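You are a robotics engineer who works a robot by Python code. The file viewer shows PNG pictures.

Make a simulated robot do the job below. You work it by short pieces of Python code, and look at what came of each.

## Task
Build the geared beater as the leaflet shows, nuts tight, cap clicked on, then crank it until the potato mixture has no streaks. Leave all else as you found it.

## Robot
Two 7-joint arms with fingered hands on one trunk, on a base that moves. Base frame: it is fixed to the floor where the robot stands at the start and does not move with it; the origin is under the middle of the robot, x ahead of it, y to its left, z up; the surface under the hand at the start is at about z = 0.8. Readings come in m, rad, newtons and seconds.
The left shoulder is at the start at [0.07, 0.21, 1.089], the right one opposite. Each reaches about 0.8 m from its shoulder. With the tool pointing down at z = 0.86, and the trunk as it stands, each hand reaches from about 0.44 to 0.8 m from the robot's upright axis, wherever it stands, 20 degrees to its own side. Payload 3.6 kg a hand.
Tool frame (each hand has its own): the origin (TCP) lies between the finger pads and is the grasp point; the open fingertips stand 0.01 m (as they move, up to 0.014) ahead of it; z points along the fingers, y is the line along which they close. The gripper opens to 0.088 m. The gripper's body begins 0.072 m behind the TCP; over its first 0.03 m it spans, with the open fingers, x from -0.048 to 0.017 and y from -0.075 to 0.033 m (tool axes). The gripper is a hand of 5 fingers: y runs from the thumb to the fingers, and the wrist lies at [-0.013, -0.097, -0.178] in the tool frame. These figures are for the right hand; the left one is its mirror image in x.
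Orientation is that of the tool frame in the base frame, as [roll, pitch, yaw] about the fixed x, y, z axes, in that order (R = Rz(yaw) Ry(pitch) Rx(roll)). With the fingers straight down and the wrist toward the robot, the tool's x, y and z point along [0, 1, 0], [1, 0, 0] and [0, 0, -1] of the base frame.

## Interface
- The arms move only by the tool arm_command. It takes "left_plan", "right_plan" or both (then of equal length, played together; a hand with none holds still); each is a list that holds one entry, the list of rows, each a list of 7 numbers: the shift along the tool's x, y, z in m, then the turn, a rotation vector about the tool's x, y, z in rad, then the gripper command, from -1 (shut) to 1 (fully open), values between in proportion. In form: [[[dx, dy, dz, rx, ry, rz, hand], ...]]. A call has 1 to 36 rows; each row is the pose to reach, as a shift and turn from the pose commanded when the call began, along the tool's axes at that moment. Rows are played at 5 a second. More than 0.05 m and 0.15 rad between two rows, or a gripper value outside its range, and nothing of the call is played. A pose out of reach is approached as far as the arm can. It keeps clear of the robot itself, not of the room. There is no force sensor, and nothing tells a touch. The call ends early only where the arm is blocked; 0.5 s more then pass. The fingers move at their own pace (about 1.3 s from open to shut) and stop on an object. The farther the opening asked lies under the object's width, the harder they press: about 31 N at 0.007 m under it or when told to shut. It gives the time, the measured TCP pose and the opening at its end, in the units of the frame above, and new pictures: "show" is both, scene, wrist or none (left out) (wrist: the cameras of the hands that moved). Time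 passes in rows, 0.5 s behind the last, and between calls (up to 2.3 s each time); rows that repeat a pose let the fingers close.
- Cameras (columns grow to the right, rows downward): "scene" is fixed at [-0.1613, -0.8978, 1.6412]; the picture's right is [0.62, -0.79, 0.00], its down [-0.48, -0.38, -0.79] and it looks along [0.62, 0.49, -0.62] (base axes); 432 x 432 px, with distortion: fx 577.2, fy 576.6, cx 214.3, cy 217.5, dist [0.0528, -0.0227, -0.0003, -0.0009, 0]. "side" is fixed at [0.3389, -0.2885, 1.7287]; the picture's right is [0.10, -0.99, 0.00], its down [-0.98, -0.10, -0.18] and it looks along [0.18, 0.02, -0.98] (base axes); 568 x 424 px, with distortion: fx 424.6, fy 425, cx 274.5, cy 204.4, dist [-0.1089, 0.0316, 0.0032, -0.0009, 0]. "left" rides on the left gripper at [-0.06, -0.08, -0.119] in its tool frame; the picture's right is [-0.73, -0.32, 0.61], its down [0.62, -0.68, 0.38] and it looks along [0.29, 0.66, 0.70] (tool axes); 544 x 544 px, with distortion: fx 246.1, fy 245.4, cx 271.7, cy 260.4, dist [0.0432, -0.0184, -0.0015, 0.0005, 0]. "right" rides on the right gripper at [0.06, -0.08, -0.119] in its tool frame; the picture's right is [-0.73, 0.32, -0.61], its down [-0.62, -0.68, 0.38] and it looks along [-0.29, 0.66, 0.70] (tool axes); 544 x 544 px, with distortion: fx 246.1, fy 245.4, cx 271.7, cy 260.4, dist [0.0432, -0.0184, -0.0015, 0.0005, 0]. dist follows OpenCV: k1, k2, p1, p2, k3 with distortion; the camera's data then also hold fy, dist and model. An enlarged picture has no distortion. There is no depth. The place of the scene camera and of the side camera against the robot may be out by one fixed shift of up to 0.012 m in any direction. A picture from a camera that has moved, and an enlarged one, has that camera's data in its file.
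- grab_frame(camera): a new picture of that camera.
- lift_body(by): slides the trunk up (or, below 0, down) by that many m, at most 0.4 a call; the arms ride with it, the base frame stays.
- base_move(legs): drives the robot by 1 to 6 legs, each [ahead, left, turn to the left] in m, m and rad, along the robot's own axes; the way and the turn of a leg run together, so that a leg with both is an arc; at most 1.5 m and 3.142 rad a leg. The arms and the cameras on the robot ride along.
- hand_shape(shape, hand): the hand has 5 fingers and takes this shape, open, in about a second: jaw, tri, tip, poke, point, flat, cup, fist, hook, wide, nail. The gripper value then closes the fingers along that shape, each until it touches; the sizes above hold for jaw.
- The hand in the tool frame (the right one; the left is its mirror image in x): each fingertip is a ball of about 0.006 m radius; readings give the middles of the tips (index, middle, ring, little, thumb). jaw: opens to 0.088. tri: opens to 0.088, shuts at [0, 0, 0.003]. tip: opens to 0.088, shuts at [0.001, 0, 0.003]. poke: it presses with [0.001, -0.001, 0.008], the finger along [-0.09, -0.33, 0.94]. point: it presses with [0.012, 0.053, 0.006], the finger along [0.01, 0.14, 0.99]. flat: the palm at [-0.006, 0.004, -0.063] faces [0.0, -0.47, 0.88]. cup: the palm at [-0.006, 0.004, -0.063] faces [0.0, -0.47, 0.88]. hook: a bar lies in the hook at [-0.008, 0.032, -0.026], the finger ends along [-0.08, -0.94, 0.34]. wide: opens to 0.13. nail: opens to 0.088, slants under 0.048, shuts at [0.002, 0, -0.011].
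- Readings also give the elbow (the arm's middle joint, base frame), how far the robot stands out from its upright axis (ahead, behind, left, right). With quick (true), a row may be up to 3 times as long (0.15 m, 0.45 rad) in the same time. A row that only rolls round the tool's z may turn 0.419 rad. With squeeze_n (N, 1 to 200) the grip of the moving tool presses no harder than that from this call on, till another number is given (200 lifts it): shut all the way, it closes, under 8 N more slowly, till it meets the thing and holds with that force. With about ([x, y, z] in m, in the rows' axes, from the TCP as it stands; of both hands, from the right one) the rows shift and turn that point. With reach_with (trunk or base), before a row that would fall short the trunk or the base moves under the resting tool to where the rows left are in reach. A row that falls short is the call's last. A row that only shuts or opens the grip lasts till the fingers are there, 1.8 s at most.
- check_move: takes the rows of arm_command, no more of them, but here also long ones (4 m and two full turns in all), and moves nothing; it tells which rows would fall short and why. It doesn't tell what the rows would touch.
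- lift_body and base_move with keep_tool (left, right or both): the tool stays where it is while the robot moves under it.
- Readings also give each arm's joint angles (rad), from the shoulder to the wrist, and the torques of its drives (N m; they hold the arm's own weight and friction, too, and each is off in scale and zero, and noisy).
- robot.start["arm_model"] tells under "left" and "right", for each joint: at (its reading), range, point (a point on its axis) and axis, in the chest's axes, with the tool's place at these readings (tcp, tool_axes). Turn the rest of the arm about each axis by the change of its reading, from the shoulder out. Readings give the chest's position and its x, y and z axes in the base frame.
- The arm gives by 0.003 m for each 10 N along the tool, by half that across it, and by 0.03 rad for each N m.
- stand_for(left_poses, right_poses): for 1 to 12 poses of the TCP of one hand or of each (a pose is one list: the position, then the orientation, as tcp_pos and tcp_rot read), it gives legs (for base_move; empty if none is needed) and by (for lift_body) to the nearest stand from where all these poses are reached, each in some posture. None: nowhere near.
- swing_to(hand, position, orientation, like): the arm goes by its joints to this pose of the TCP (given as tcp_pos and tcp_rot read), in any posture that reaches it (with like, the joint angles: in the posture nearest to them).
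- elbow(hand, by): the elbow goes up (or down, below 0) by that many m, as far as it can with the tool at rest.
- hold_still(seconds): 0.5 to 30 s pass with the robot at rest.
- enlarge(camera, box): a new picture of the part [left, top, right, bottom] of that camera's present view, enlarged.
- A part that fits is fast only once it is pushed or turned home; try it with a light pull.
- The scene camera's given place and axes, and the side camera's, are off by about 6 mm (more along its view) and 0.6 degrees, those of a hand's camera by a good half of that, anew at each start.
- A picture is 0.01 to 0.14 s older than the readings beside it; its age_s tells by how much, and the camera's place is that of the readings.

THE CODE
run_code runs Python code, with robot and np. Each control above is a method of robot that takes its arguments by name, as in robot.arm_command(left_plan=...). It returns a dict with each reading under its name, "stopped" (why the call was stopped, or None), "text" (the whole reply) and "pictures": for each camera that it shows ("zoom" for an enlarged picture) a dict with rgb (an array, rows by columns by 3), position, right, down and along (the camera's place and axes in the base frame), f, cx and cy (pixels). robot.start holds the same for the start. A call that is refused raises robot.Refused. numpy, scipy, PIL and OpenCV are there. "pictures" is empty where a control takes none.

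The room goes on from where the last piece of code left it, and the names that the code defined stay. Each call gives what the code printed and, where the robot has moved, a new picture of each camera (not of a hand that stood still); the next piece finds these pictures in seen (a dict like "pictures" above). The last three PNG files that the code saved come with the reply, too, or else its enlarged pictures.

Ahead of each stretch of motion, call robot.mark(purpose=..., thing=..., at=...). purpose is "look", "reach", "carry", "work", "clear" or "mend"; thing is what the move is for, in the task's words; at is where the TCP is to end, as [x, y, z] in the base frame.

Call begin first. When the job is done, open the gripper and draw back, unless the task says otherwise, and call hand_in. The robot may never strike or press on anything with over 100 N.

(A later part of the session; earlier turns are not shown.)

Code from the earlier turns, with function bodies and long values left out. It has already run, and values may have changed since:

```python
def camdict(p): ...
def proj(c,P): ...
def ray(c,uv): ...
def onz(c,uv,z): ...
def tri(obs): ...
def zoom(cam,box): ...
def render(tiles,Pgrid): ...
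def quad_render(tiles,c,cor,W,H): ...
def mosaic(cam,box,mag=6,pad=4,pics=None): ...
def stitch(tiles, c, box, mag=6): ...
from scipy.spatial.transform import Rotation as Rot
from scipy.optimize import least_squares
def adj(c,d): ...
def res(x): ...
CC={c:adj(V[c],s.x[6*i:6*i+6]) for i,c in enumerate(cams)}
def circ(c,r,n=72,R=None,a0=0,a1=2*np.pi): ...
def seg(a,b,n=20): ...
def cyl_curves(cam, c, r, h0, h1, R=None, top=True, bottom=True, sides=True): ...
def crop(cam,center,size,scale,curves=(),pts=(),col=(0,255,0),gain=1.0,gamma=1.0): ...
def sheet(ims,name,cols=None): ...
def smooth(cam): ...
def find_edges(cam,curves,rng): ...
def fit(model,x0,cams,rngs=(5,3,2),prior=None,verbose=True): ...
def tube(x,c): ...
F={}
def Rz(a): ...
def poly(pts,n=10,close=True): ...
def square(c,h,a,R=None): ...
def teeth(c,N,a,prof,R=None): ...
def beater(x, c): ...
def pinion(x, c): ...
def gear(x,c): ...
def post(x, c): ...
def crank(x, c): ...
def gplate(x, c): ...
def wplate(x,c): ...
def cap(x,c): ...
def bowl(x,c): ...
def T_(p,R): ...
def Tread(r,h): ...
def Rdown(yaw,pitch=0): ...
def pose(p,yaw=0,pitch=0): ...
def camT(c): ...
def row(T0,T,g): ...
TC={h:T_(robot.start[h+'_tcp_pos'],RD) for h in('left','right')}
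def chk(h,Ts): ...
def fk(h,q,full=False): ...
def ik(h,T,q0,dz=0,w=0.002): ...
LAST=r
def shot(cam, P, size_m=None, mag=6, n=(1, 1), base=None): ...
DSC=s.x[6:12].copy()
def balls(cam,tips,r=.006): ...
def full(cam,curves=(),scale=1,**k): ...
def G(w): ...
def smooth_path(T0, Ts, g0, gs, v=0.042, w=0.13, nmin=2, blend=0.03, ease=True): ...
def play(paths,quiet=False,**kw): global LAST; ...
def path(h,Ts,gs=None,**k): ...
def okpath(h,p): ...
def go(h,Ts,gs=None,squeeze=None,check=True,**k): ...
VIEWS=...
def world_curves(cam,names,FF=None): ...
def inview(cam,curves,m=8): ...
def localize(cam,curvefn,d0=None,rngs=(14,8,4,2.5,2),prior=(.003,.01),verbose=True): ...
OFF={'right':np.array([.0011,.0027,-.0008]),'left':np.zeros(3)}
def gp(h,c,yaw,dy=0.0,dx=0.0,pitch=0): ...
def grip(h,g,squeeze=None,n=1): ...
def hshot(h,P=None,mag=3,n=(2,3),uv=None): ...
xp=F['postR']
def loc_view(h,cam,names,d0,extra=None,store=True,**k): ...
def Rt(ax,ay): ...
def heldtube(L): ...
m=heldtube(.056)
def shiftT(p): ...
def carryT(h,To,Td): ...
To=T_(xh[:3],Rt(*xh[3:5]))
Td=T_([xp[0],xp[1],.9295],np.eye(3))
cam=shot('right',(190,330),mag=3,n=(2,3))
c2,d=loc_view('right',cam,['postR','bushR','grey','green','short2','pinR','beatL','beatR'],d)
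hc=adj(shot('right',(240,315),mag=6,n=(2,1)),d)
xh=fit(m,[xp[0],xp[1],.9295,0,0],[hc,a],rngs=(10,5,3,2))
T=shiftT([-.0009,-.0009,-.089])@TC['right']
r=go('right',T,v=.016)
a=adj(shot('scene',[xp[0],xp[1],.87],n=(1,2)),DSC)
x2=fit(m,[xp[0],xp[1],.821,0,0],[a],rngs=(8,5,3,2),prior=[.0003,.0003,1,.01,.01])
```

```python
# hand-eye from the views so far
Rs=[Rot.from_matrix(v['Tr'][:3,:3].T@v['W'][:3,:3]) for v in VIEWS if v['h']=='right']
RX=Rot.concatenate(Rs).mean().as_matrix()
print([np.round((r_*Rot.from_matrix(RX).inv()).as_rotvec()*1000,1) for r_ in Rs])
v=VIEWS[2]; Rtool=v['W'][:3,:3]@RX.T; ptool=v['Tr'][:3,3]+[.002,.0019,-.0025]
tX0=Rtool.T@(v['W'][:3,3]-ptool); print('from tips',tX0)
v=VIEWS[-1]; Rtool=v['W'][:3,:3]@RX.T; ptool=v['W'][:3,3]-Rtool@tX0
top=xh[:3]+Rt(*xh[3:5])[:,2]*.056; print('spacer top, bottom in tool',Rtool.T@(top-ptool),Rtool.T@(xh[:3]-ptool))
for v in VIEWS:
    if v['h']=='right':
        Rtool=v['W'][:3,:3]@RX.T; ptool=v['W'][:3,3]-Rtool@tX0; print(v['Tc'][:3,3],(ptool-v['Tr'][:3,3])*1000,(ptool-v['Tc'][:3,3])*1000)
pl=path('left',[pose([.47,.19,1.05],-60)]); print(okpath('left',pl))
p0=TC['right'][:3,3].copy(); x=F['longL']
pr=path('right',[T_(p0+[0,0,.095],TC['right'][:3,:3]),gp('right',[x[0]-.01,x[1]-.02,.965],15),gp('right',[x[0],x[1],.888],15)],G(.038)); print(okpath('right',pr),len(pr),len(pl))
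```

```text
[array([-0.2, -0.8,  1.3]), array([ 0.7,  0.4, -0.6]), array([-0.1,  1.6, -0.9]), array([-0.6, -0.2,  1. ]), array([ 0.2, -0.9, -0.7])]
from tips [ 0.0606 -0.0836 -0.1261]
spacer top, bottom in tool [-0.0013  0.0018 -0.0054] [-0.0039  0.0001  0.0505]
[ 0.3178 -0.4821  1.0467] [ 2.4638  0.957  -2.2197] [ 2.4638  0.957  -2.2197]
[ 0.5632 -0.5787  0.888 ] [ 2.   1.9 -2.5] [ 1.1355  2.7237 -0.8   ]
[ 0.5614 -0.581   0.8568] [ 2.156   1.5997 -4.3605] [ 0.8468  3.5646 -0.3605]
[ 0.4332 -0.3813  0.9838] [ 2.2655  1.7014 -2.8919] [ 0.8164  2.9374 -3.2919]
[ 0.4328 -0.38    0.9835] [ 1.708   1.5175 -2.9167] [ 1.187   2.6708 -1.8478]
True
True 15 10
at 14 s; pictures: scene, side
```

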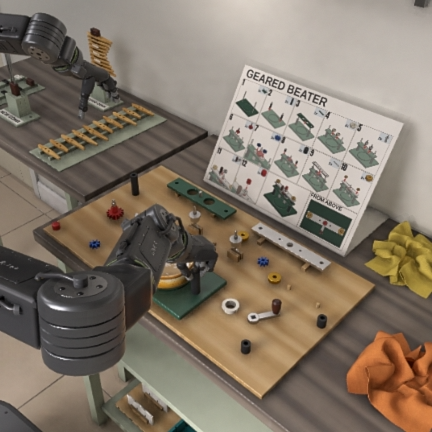

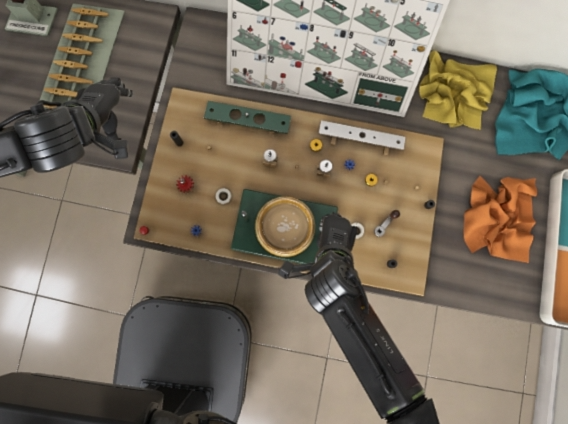

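```python
XH={'right':T_(tX0,RX)}
OFF['right']=np.array([.001,.003,-.0006])
robot.mark(purpose='clear',thing='long spacer (right)',at=(p0+[0,0,.095]).tolist())
grip('right',G(.034))
pr=path('right',[T_(p0+[0,0,.098],TC['right'][:3,:3]),gp('right',[x[0]-.005,x[1]-.012,.96],15),gp('right',[x[0],x[1],.884],15,dy=.001)],G(.034))
robot.mark(purpose='reach',thing='long spacer (left)',at=[x[0],x[1],.856])
r=play({'right':pr,'left':pl})
def predcam(h,cam):
    # where the hand camera should be in the vision frame, from the command
    Tw=shiftT(OFF[h])@TC[h]@XH[h]; Tg=camT(cam)
    return np.r_[Tw[:3,3]-Tg[:3,3],Rot.from_matrix(Tread(LAST,h)[:3,:3]@XH[h][:3,:3]@Tg[:3,:3].T).as_rotvec()]
def toolW(h,c): return camT(c)@np.linalg.inv(XH[h])
def look(names,uv=(190,330),n=(2,3),mag=3,h='right',**k):
    cam=shot(h,uv,mag=mag,n=n); c,d=loc_view(h,cam,names,predcam(h,cam),**k)
    Tw=toolW(h,c); print('toolW',Tw[:3,3]*1000,'-cmd',np.round((Tw[:3,3]-TC[h][:3,3])*1000,2),'mrad',np.round(Rot.from_matrix(Tw[:3,:3]@TC[h][:3,:3].T).as_rotvec()*1000,1))
    return c,d,Tw
c2,d,Tw=look(['longL','green'],uv=(272,250),n=(3,2))
sheet([full(c2,inview(c2,world_curves(c2,['longL','green','beatL','gear'])),gamma=.7,scale=.8)],'a.png')
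```

```text
right t 15.5 cmd [ 431.821  -380.5533  872.531 ] read-cmd mm [-2.2  1.1  2.3] mrad [ 1. -2.  2.] w 0.0351
right t 21.4 cmd [608.495 -42.927 884.6  ] read-cmd mm [-2.5  3.   1.6] mrad [-2.  2.  3.] w 0.0349
left t 21.4 cmd [ 470.  190. 1050.] read-cmd mm [ 0.9  0.9 -0.9] mrad [-6.  3.  3.] w 0.0876
loc [-1.12  1.56  4.14  7.75  2.42 -0.83] med 0.33 n 391
toolW [607.5493 -36.9204 884.2389] -cmd [-0.95  6.01 -0.36] mrad [4.4 7.5 0.6]
at 21 s; pictures: scene, right, left, side, a.png
```

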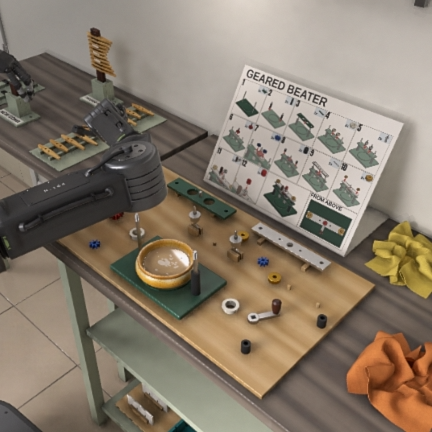

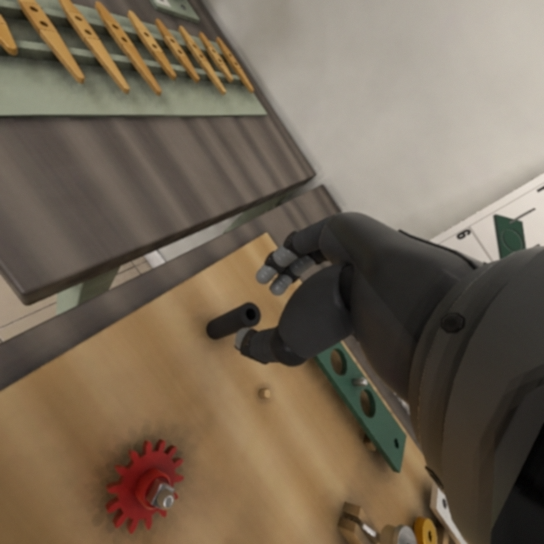

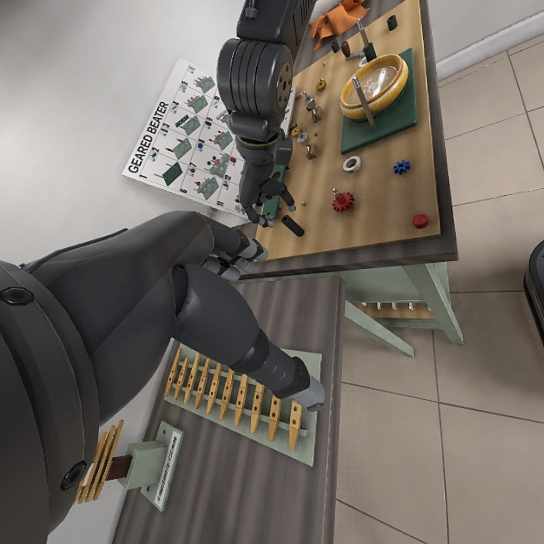

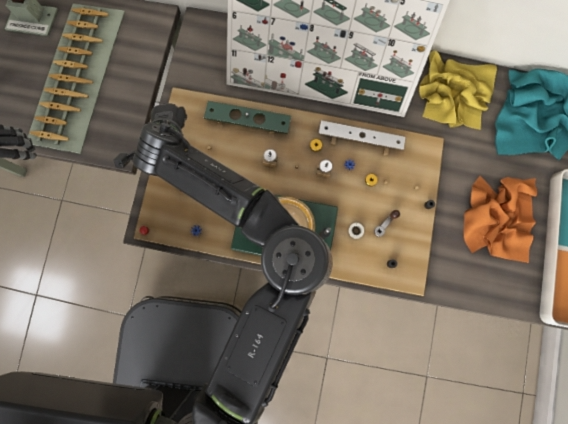

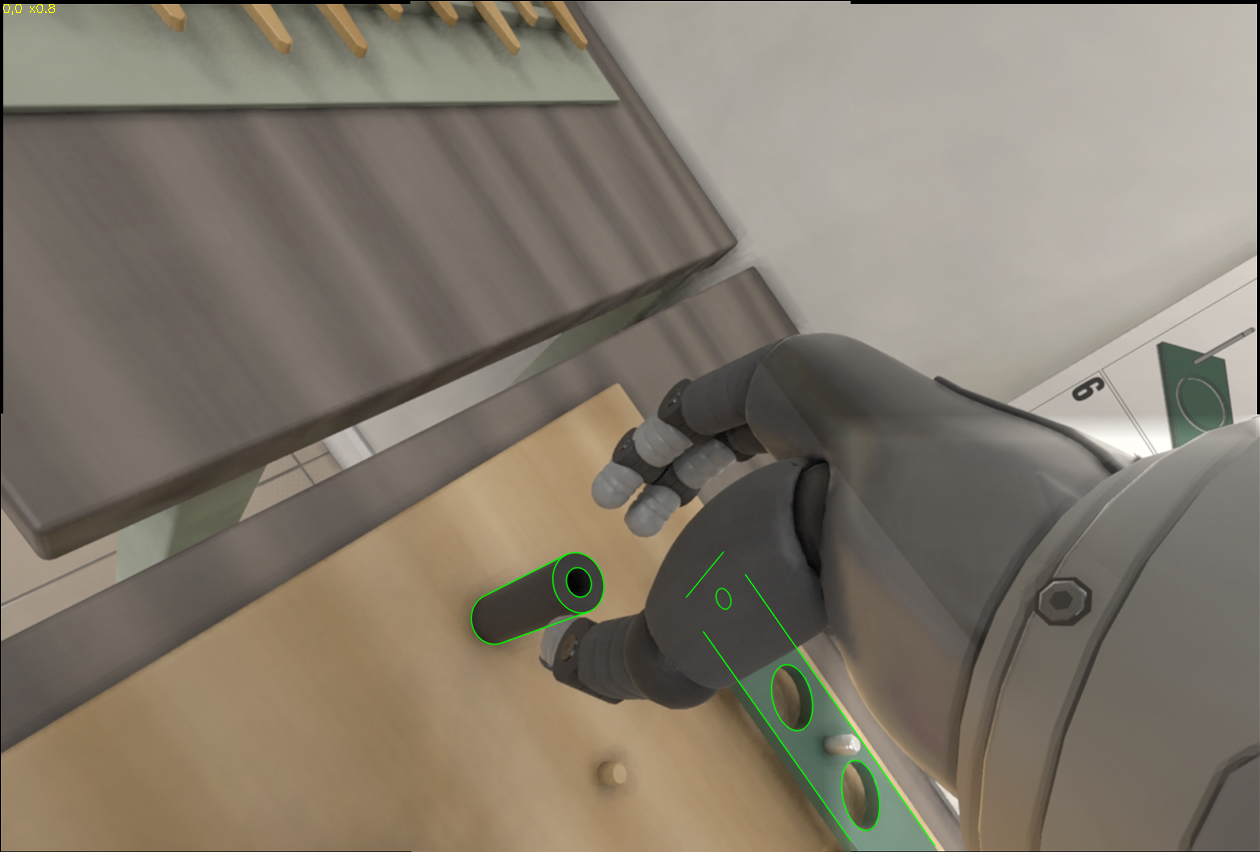

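```python
VIEWS.pop()
c2,d,Tw=look(['longL','green','gear','beatL'],uv=(272,400),n=(3,2))
F['longR']=np.array([xp[0],xp[1],.876,.820,.00893,.0043])
Lb=shot('left',(345,130),mag=6,n=(2,3))
LW,dL=localize(Lb,lambda c:world_curves(c,['longL','gear','bushL','pinL','postL','postR','longR','beatL','beatR','cap','short2']),np.zeros(6),rngs=(20,12,6,3,2))
sheet([full(LW,inview(LW,world_curves(LW,['longL','gear','bushL','pinL','postL','postR','longR','beatL','beatR','cap','short2'])),gamma=.7,scale=1)],'a.png')
```

```text
loc [-1.47  1.76  3.21  7.57 -2.26 -3.12] med 0.44 n 881
toolW [607.7075 -36.9623 883.7593] -cmd [-0.79  5.96 -0.84] mrad [ 4.2  2.9 -1.7]
loc [-0.42  2.71 -4.   -9.59  2.89  3.34] med 0.61 n 1830
at 21 s; pictures: a.png
```

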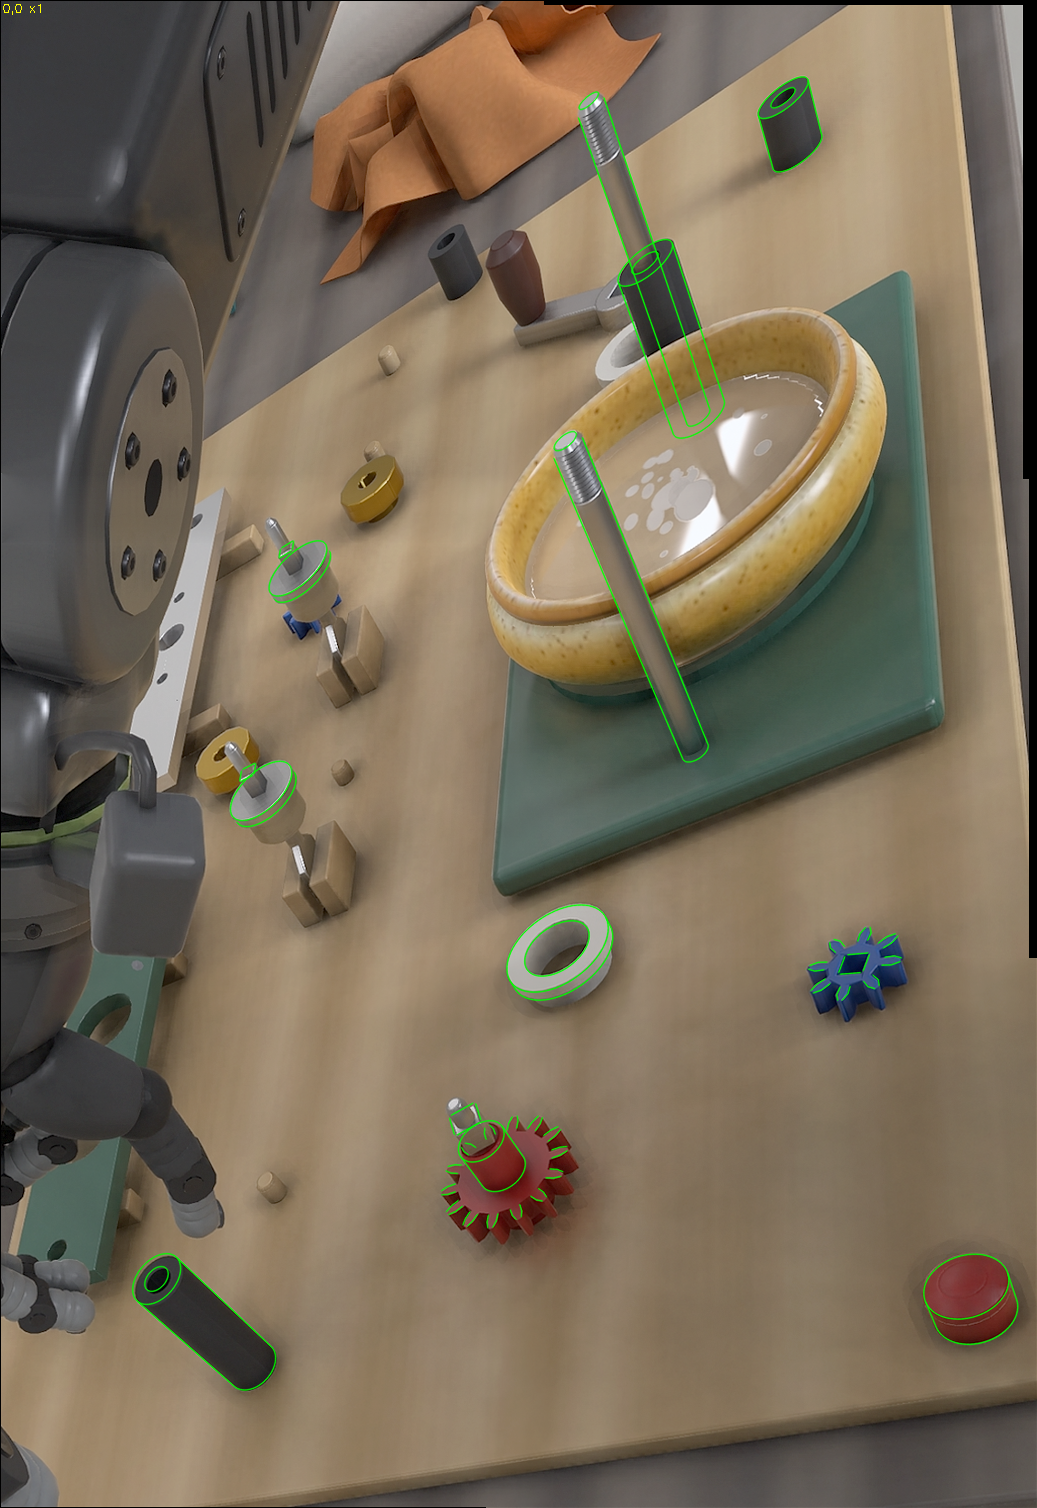

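```python
def toT(h,Tw,Td,rot=False):
    # command that brings the measured tool pose Tw to Td (vision frame)
    T=TC[h].copy(); T[:3,3]+=Td[:3,3]-Tw[:3,3]
    T[:3,:3]=Td[:3,:3]@Tw[:3,:3].T@TC[h][:3,:3] if rot else T[:3,:3]
    return T
def tw(c,yaw,dy=0.,dx=0.,pitch=0):
    R=Rdown(yaw,pitch); return T_(np.array(c)-R@[dx,dy,0],R)
x=F['longL']; Td=tw([x[0],x[1],.856],15,dy=.001)
go('right',toT('right',Tw,Td),G(.030),v=.015)
c2,d,Tw=look(['longL','green','gear'],uv=(272,400),n=(3,2))
print('object in tool',(np.linalg.inv(Tw)@[x[0],x[1],.862,1])[:3]*1000)
```

```text
right t 22.5 cmd [610.2826 -45.8918 856.8407] read-cmd mm [-0.9  0.8  2.8] mrad [-2.  4.  3.] w 0.0286
loc [-1.16  3.01  3.84  6.15  0.25 -1.24] med 0.42 n 763
toolW [610.9171 -41.2349 856.478 ] -cmd [ 0.63  4.66 -0.36] mrad [ 3.9  4.2 -2.6]
object in tool [ 1.6581 -0.056  -5.5139]
at 23 s; pictures: scene, right, side, 231_zoom.png, 232_zoom.png, 233_zoom.png
```

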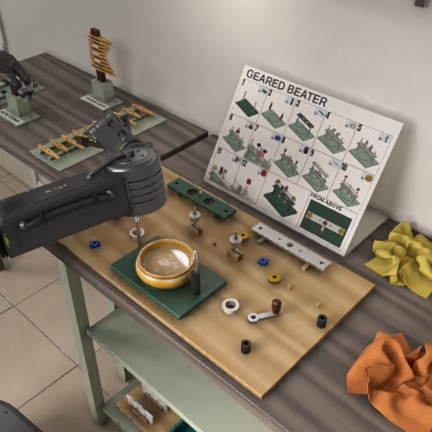

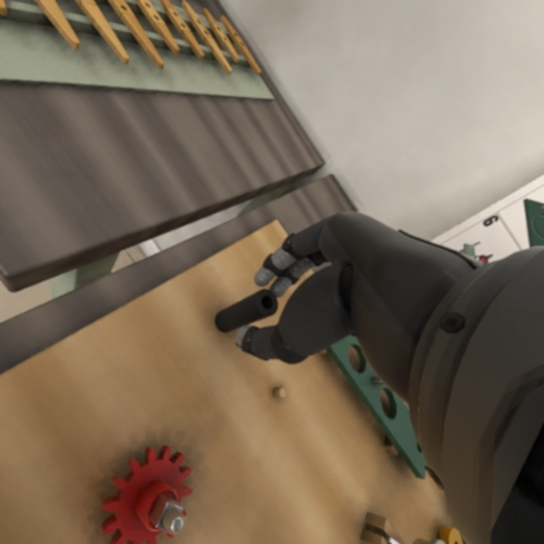

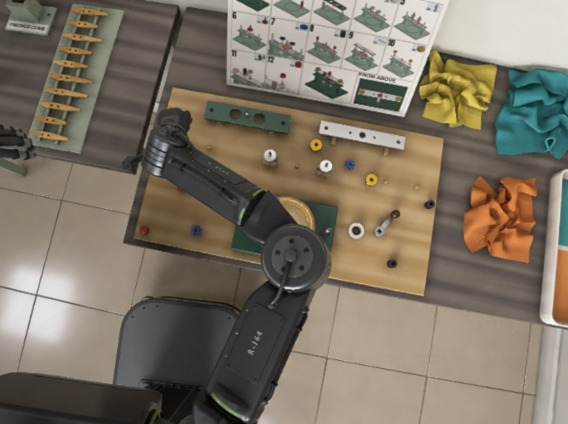

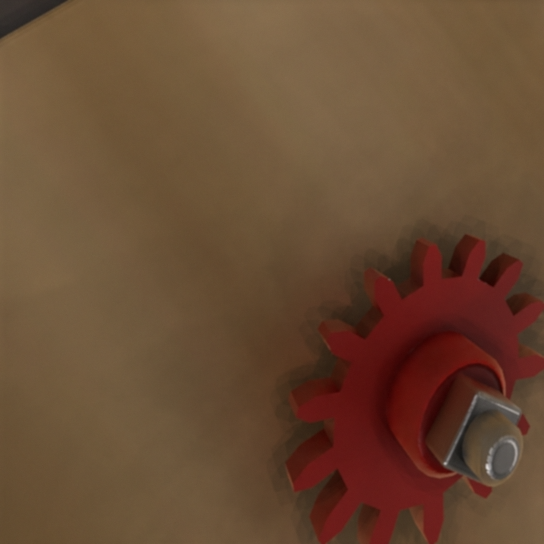

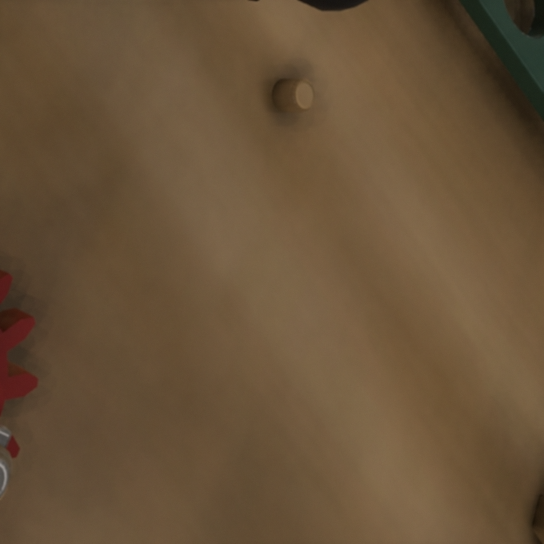

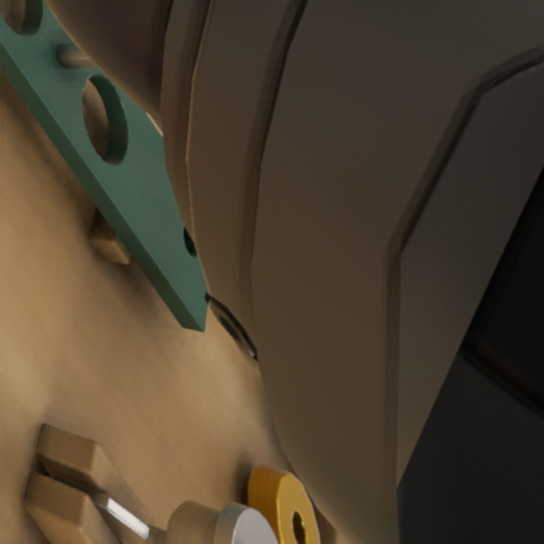

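```python
g=robot.grab_frame(camera='right'); print({k:v for k,v in g.items() if k not in('pictures','text')})
T=toT('right',Tw,Td); T[:3,3]=TC['right'][:3,3]+0.8*(T[:3,3]-TC['right'][:3,3])
r=play({'right':[(T,G(.026)),(T,-1)]},squeeze_n=12)
print(r['right_fingertips'])
c2,d,Tw=look(['green','gear'],uv=(272,400),n=(3,2))
hc=adj(shot('right',[x[0],x[1],.84],mag=6,n=(1,1)),d); lc=adj(shot('left',[x[0],x[1],.84],mag=6,n=(1,1)),dL)
sheet([full(hc,world_curves(hc,['longL']),gamma=.7,scale=1),full(lc,world_curves(lc,['longL']),gamma=.7,scale=1)],'a.png')
```

```text
{'stopped': None, 'taken': ''}
right t 24.3 cmd [609.145  -44.8455 856.4583] read-cmd mm [-1.   1.5  1.7] mrad [-2.  2.  3.] w 0.01
[[0.007, 0.0095, 0.0044], [-0.0086, 0.0116, 0.0035], [-0.0211, -0.0057, -0.0496], [-0.0297, -0.0074, -0.0561], [-0.0003, -0.0111, 0.0018]]
loc [ 0.59  0.97  7.24  5.26 24.04  3.11] med 0.72 n 448
toolW [609.996  -41.4335 856.6939] -cmd [0.85 3.41 0.24] mrad [ 5.  25.8  2.6]
at 24 s; pictures: scene, right, side, a.png
```

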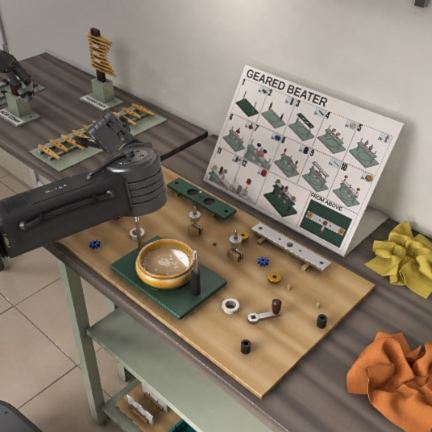

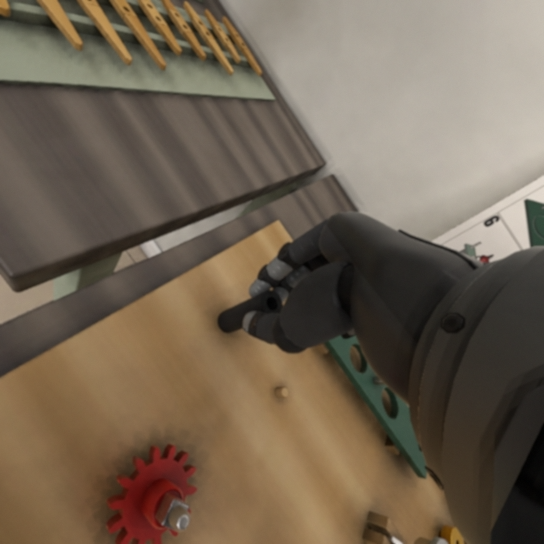

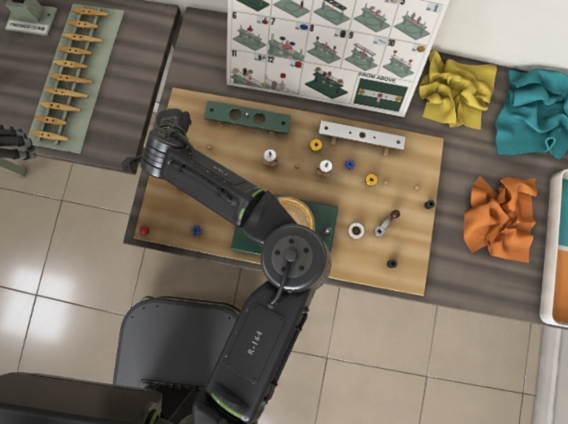

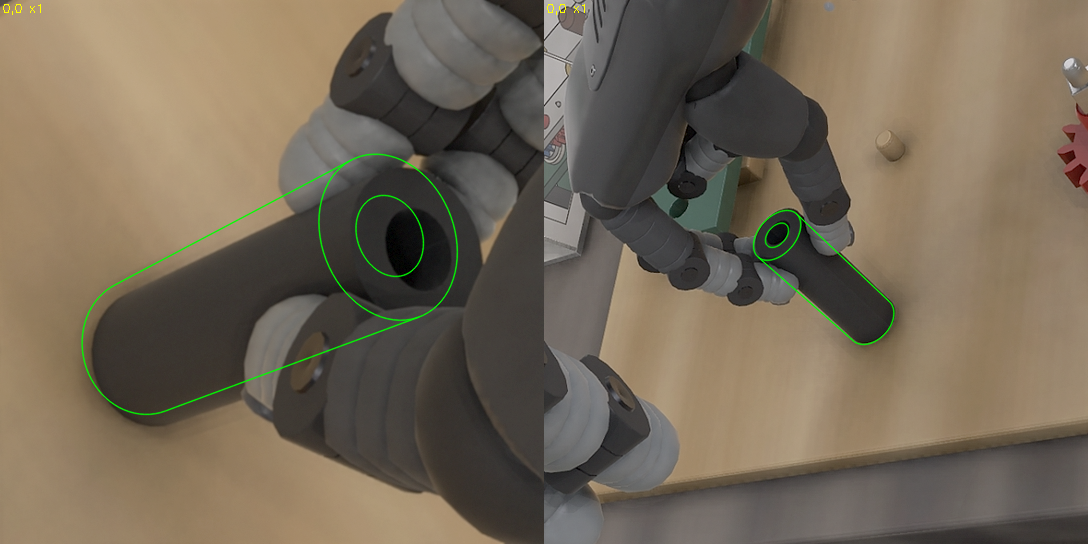

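```python
VIEWS.pop()
def look(names,uv=(190,330),n=(2,3),mag=3,h='right',prior=(.0006,.0012),**k):
    cam=shot(h,uv,mag=mag,n=n); c,d=loc_view(h,cam,names,predcam(h,cam),prior=prior,**k)
    Tw=toolW(h,c); print('toolW',Tw[:3,3]*1000,'-cmd',np.round((Tw[:3,3]-TC[h][:3,3])*1000,2),'mrad',np.round(Rot.from_matrix(Tw[:3,:3]@TC[h][:3,:3].T).as_rotvec()*1000,1))
    return c,d,Tw
def predcam(h,cam):
    Tw=shiftT([.002,.002,-.0028])@Tread(LAST,h)@XH[h]; Tg=camT(cam)
    return np.r_[Tw[:3,3]-Tg[:3,3],Rot.from_matrix(Tw[:3,:3]@Tg[:3,:3].T).as_rotvec()]
p0=TC['right'][:3,3].copy(); xp=F['postL']
T=gp('right',[xp[0],xp[1],.856+.145],0,dy=.001)
robot.mark(purpose='carry',thing='long spacer (left)',at=[T[0,3],T[1,3],.875])
go('right',[pose(p0+[0,0,.07],15),pose([T[0,3]+.03,T[1,3]+.03,T[2,3]+.012],3),T],blend=.04)
c2,d,Tw=look(['postL','bushL','gear','pinL','green','beatL'],uv=(190,280),n=(2,3))
LW0=camT(LW)
def lshot(P,names=None,n=(1,1),ref=None,verbose=True):
    # left camera, parked: start from its last known pose
    global LW0
    c=shot('left',P,mag=6,n=n); Tg=camT(c)
    d=np.r_[LW0[:3,3]-Tg[:3,3],Rot.from_matrix(LW0[:3,:3]@Tg[:3,:3].T).as_rotvec()]
    if names:
        c2,d2=localize(c,lambda c:world_curves(c,names),d,rngs=(10,5,3,2),prior=(.0005,.001),verbose=False)
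        if verbose: print('left cam moved',np.round((d2-d)*1000,2))
        LW0=camT(c2); return c2
    return adj(c,d)
lc=lshot((360,110),['gear','bushL','pinL','postL','postR','beatL','beatR','short2'],n=(2,3))
hc=adj(shot('right',(240,315),mag=6,n=(2,1)),d); a=adj(shot('scene',[xp[0],xp[1],.965]),DSC)
x0=np.r_[(Tw@[0,.001,.0505,1])[:3],0,0]
xh=fit(m,x0,[hc,lc],rngs=(16,10,5,3,2))
print('offset',(xh[:3]-xp[:3])*1000)
sheet([full(hc,m(xh,hc)+world_curves(hc,['postL']),gamma=.7,scale=.6),full(a,m(xh,a)+world_curves(a,['postL']),gamma=.7,scale=1),crop(lc,xh[:3],450,1,m(xh,lc)+world_curves(lc,['postL']),gamma=.7)],'a.png')
```

```text
right t 27.2 cmd [ 447.6556 -217.6624 1001.6   ] read-cmd mm [0.  0.1 2.2] mrad [ 2. -3.  3.] w 0.01
loc [-1.13  3.14  3.38 -0.35 -0.32  0.05] med 0.41 n 1300
toolW [ 448.6049 -213.8992 1001.905 ] -cmd [0.95 3.76 0.3 ] mrad [ 0.5 -0.9  0.9]
left cam moved [ 0.45 -1.01 -0.34 -0.33  0.4  -0.47]
fit [ 448.78 -215.83  952.27  -11.07   28.36] med|r| 0.46
offset [-0.8757 -1.1648 25.7166]
at 27 s; pictures: scene, right, side, a.png
```

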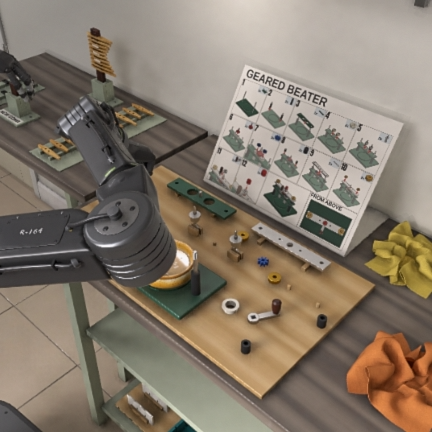

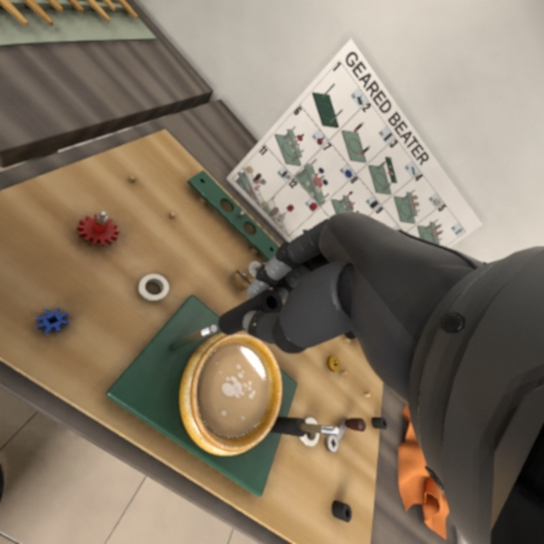

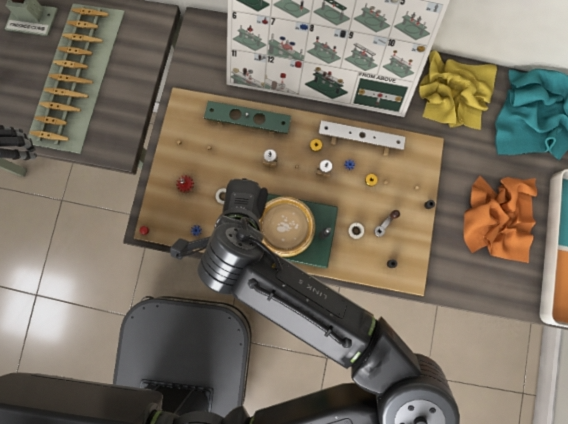

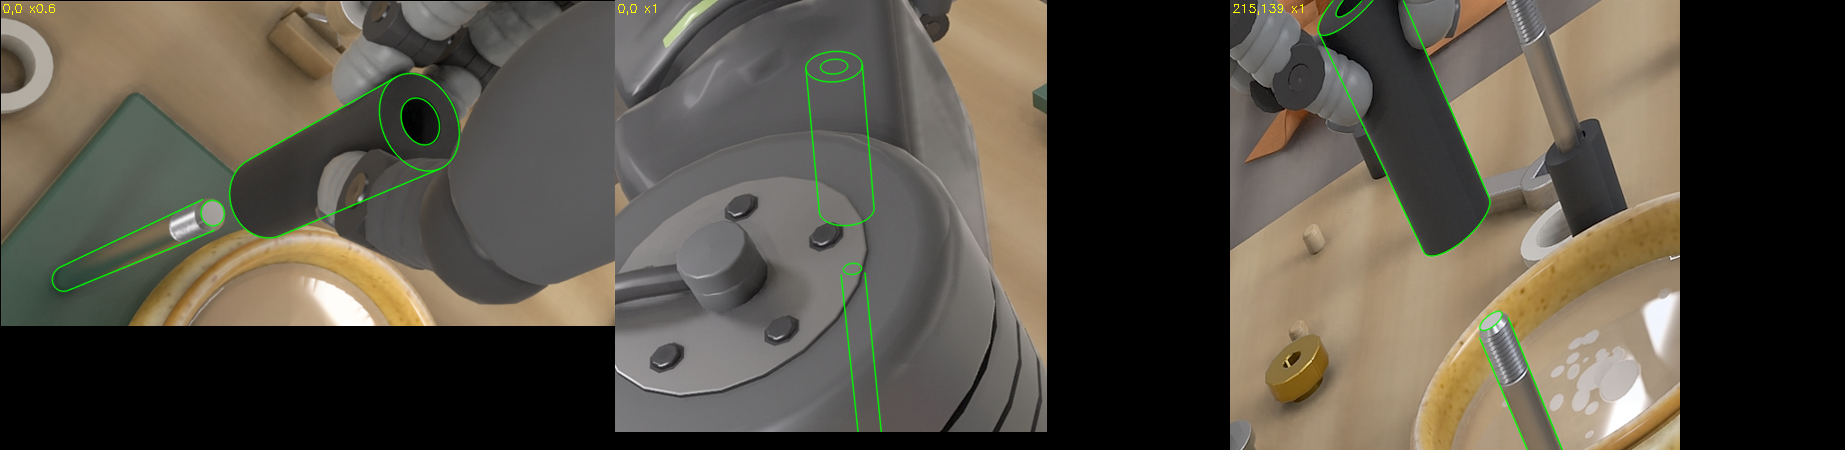

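```python
def carry2(h,Tw,To,Td):
    off=Tw[:3,3]-TC[h][:3,3]
    return shiftT(-off)@Td@np.linalg.inv(To)@shiftT(off)@TC[h]
def measure(model,x0,rnames,lnames,P,rngs=(10,5,3,2),prior=None,use='hl',uv=(190,280),hn=(2,1),huv=(240,315),gam=.7):
    global c2,d,Tw,hc,lc,a
    c2,d,Tw=look(rnames,uv=uv,n=(2,3))
    hc=adj(shot('right',huv,mag=6,n=hn),d); cams=[hc] if 'h' in use else []
    lc=lshot((360,110),lnames,n=(2,3),verbose=False)
    a=adj(shot('scene',P),DSC)
    if 'l' in use: cams.append(lc)
    if 's' in use: cams.append(a)
    if callable(x0): x0=x0(Tw)
    x=fit(lambda x,c:model(x,c),x0,cams,rngs=rngs,prior=prior)
    w=lambda c:model(x,c)
    sheet([full(hc,w(hc)+inview(hc,world_curves(hc,rnames[:1])),gamma=gam,scale=round(600/hc['rgb'].shape[1],2)),crop(lc,P,300,2,w(lc)+world_curves(lc,rnames[:1]),gamma=gam),crop(a,P,300,2,w(a),gamma=gam)],'a.png')
    return x
go('right',carry2('right',Tw,T_(xh[:3],Rt(*xh[3:5])),T_([xp[0],xp[1],.929],np.eye(3))),v=.012)
xh=measure(m,[xp[0],xp[1],.929,0,0],['postL','bushL','gear','pinL','green','beatL'],['gear','bushL','pinL','postL','postR','beatL','beatR','short2'],[xp[0],xp[1],.94])
print('offset',(xh[:3]-xp[:3])*1000)
```

```text
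right t 28.4 cmd [ 447.1235 -217.0469  978.3259] read-cmd mm [-1.1  0.8  1.5] mrad [-0.  5.  4.] w 0.01
loc [-2.71  1.9   3.66  5.58 -5.66  0.84] med 0.42 n 1192
toolW [ 446.7824 -213.8592  976.7954] -cmd [-0.34  3.19 -1.53] mrad [1.4 1.4 0.7]
fit [ 448.58 -215.48  927.77   -8.9    -5.32] med|r| 0.48
offset [-1.0732 -0.8176  1.2222]
at 28 s; pictures: scene, right, side, a.png
```

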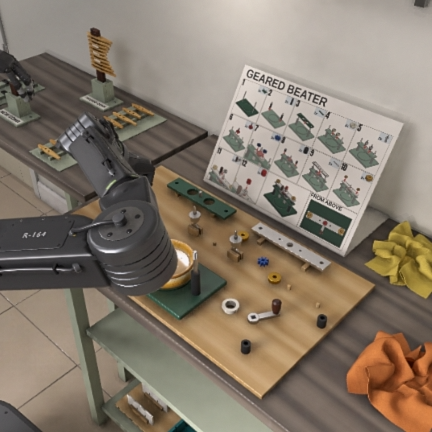

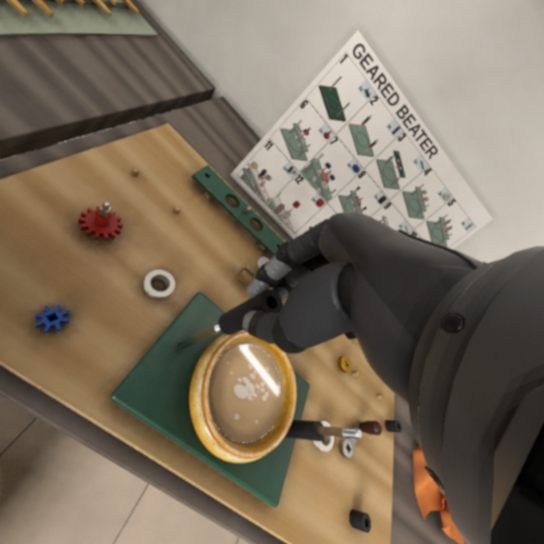

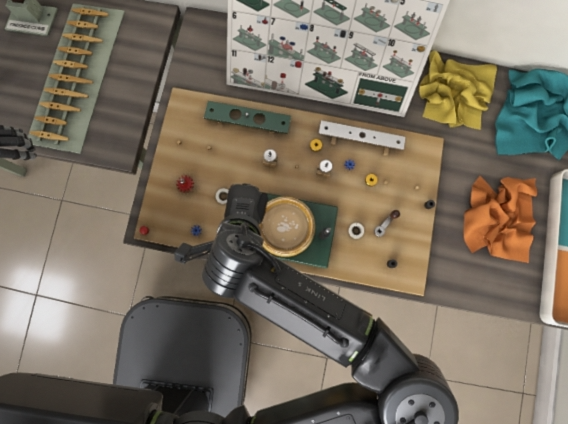

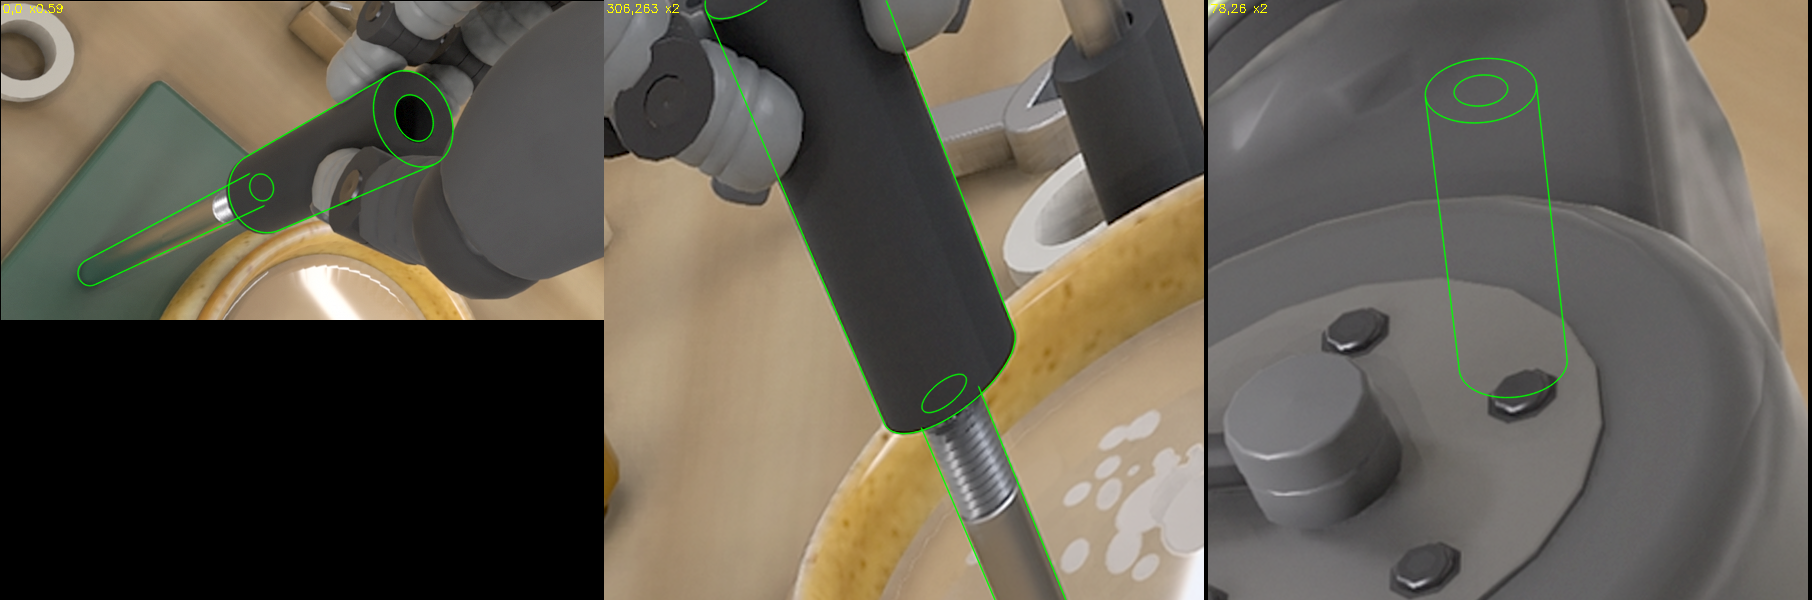

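```python
play({'right':[(carry2('right',Tw,T_(xh[:3],Rt(*xh[3:5])),T_([xp[0],xp[1],xh[2]],np.eye(3))),-1)]})
xh=measure(m,[xp[0],xp[1],.928,0,0],['postL','bushL','gear','pinL','green','beatL'],['gear','bushL','pinL','postL','postR','beatL','beatR','short2'],[xp[0],xp[1],.94])
print('offset',(xh[:3]-xp[:3])*1000)
print(fit(post,F['postL'],[hc,lc,CC['SD'],CC['RC']],rngs=(3,2)))
```

```text
right t 28.9 cmd [ 448.4578 -216.6654  978.3473] read-cmd mm [-1.7  1.1  2.4] mrad [ 4. -2.  5.] w 0.01
loc [-2.22  2.63  2.1   3.93 -3.85 -0.22] med 0.42 n 1172
toolW [ 448.4104 -212.8724  977.0442] -cmd [-0.05  3.79 -1.3 ] mrad [ 4.5 -4.   1.4]
fit [ 449.57 -213.53  928.04   10.18    6.98] med|r| 0.61
offset [-0.0862  1.1295  1.4928]
fit [ 449.47 -214.84  926.76    3.      3.97  818.74] med|r| 0.31
[ 0.4495 -0.2148  0.9268  0.003   0.004   0.8187]
at 29 s; pictures: scene, side, a.png
```

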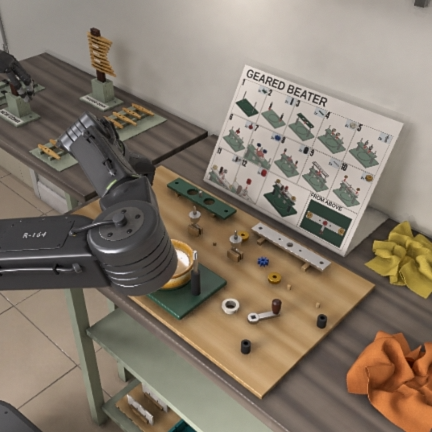

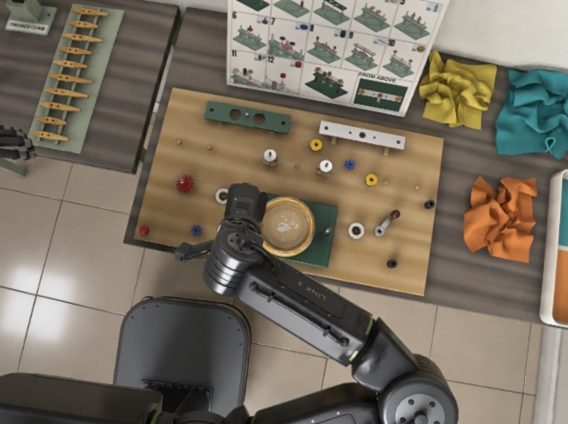

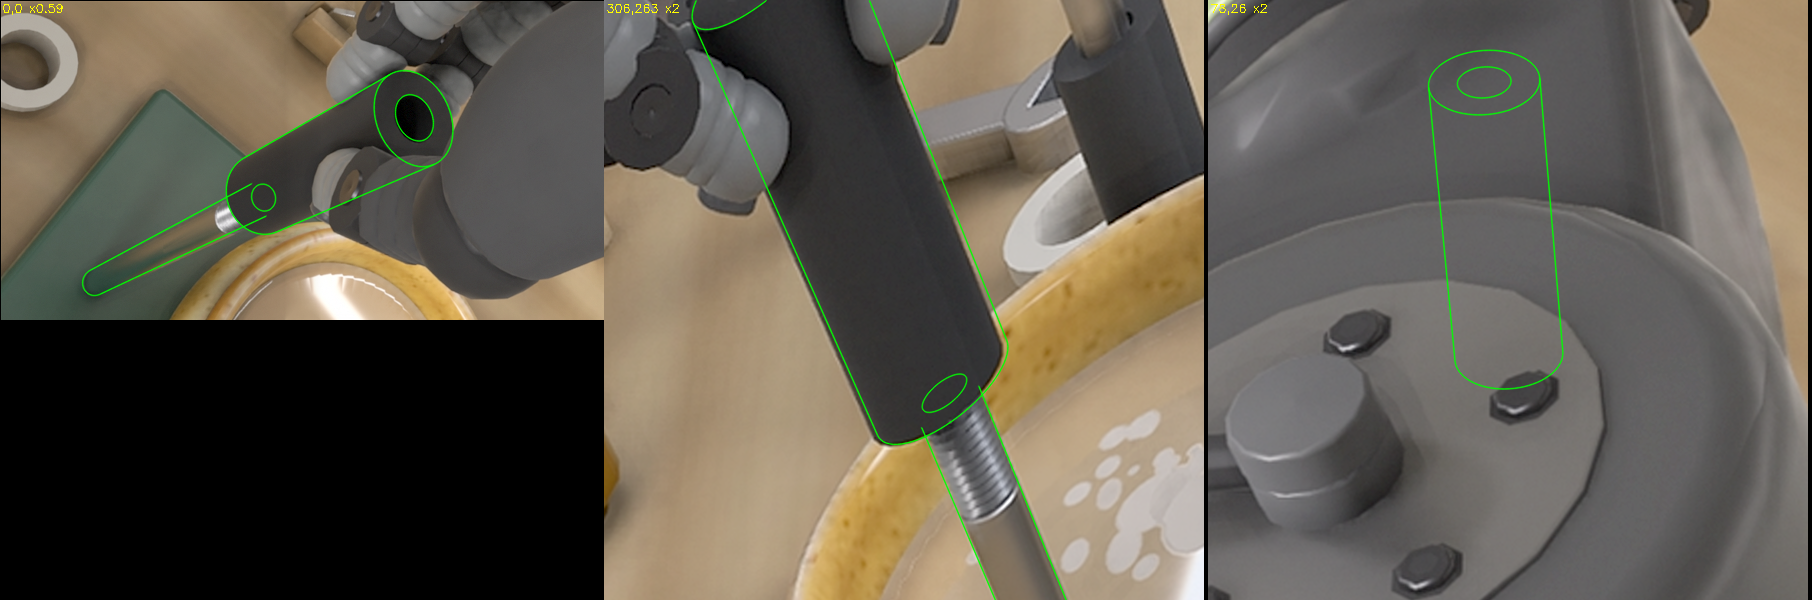

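```python
VIEWS.pop()
xh=measure(m,[xp[0],xp[1],.928,0,0],['postL','bushL','gear','pinL','green','beatL'],['gear','bushL','pinL','postL','postR','beatL','beatR','short2'],[xp[0],xp[1],.94])
print('offset',(xh[:3]-xp[:3])*1000)
print((np.linalg.inv(Tw)@np.r_[xh[:3],1])[:3]*1000, Tw[:3,:3].T@Rt(*xh[3:5])[:,2])
fit(m,xh,[hc]);fit(m,xh,[lc])
```

```text
loc [-2.21  2.66  2.16  3.84 -3.74 -0.21] med 0.43 n 1174
toolW [ 448.4094 -212.8591  977.0988] -cmd [-0.05  3.81 -1.25] mrad [ 4.4 -3.9  1.4]
fit [ 450.28 -213.94  928.06    2.13   -6.6 ] med|r| 0.52
offset [0.6206 0.7249 1.5084]
[-2.2735  0.5458 49.0312] [ 0.0222  0.0203 -0.9995]
fit [ 448.8  -213.04  929.82    4.6    -6.32] med|r| 0.31
fit [ 449.98 -212.38  928.87   -0.93    0.02] med|r| 0.15
at 29 s; pictures: a.png
```

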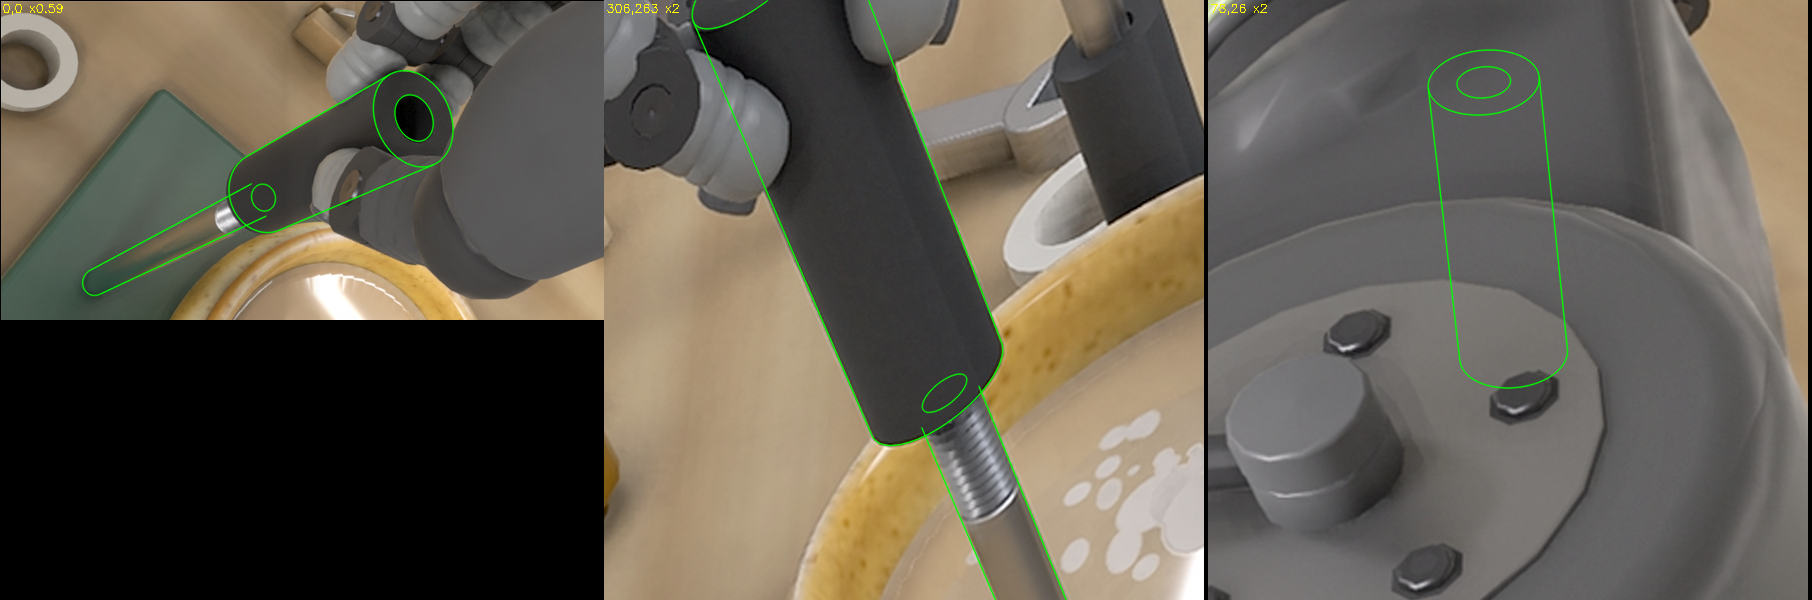

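```python
def fit(model,x0,cams,rngs=(5,3,2),prior=None,verbose=True):
    x=np.array(x0,float); x0=x.copy()
    rr=[r_ for r_ in rngs for _ in range(2)]
    for rng in rr:
        E=[find_edges(c,model(x,c),rng) for c in cams]
        def f(x):
            r=[(((proj(c,np.vstack(model(x,c)))-e[0])*e[1]).sum(1)*e[2]) for c,e in zip(cams,E)]
            if prior is not None: r.append((x-x0)/np.asarray(prior))
            return np.concatenate(r)
        s=least_squares(f,x,loss='cauchy',f_scale=max(0.6,rng/3),x_scale=1e-3,max_nfev=25); x=s.x
    if verbose: print('fit',np.round(x*1000,2),'med|r|',round(float(np.median(np.abs(s.fun[s.fun!=0]))),2))
    return x
T0=TC['right'].copy()
rows=[(shiftT([-.0006,-.0006,z])@T0,-1) for z in (0,-.001,-.003,-.006,-.010,-.015,-.020,-.023)]
play({'right':rows})
lc=lshot([xp[0],xp[1],.93],['postL','postR'])
x2=fit(m,[xp[0],xp[1],.905,0,0],[lc],rngs=(8,5,3,2),prior=[.0003,.0003,1,.01,.01])
sheet([full(lc,m(x2,lc)+world_curves(lc,['postL']),gamma=.7,scale=1)],'a.png')
```

```text
right t 31.0 cmd [ 447.8578 -217.2654  955.3473] read-cmd mm [-0.6 -0.   1.9] mrad [ 4. -2.  3.] w 0.0102
left cam moved [ 1.4   0.01  0.03 -4.38 -0.16 -2.51]
fit [ 450.51 -220.56  905.89 -119.26  -15.57] med|r| 0.36
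at 31 s; pictures: scene, right, side, a.png
```

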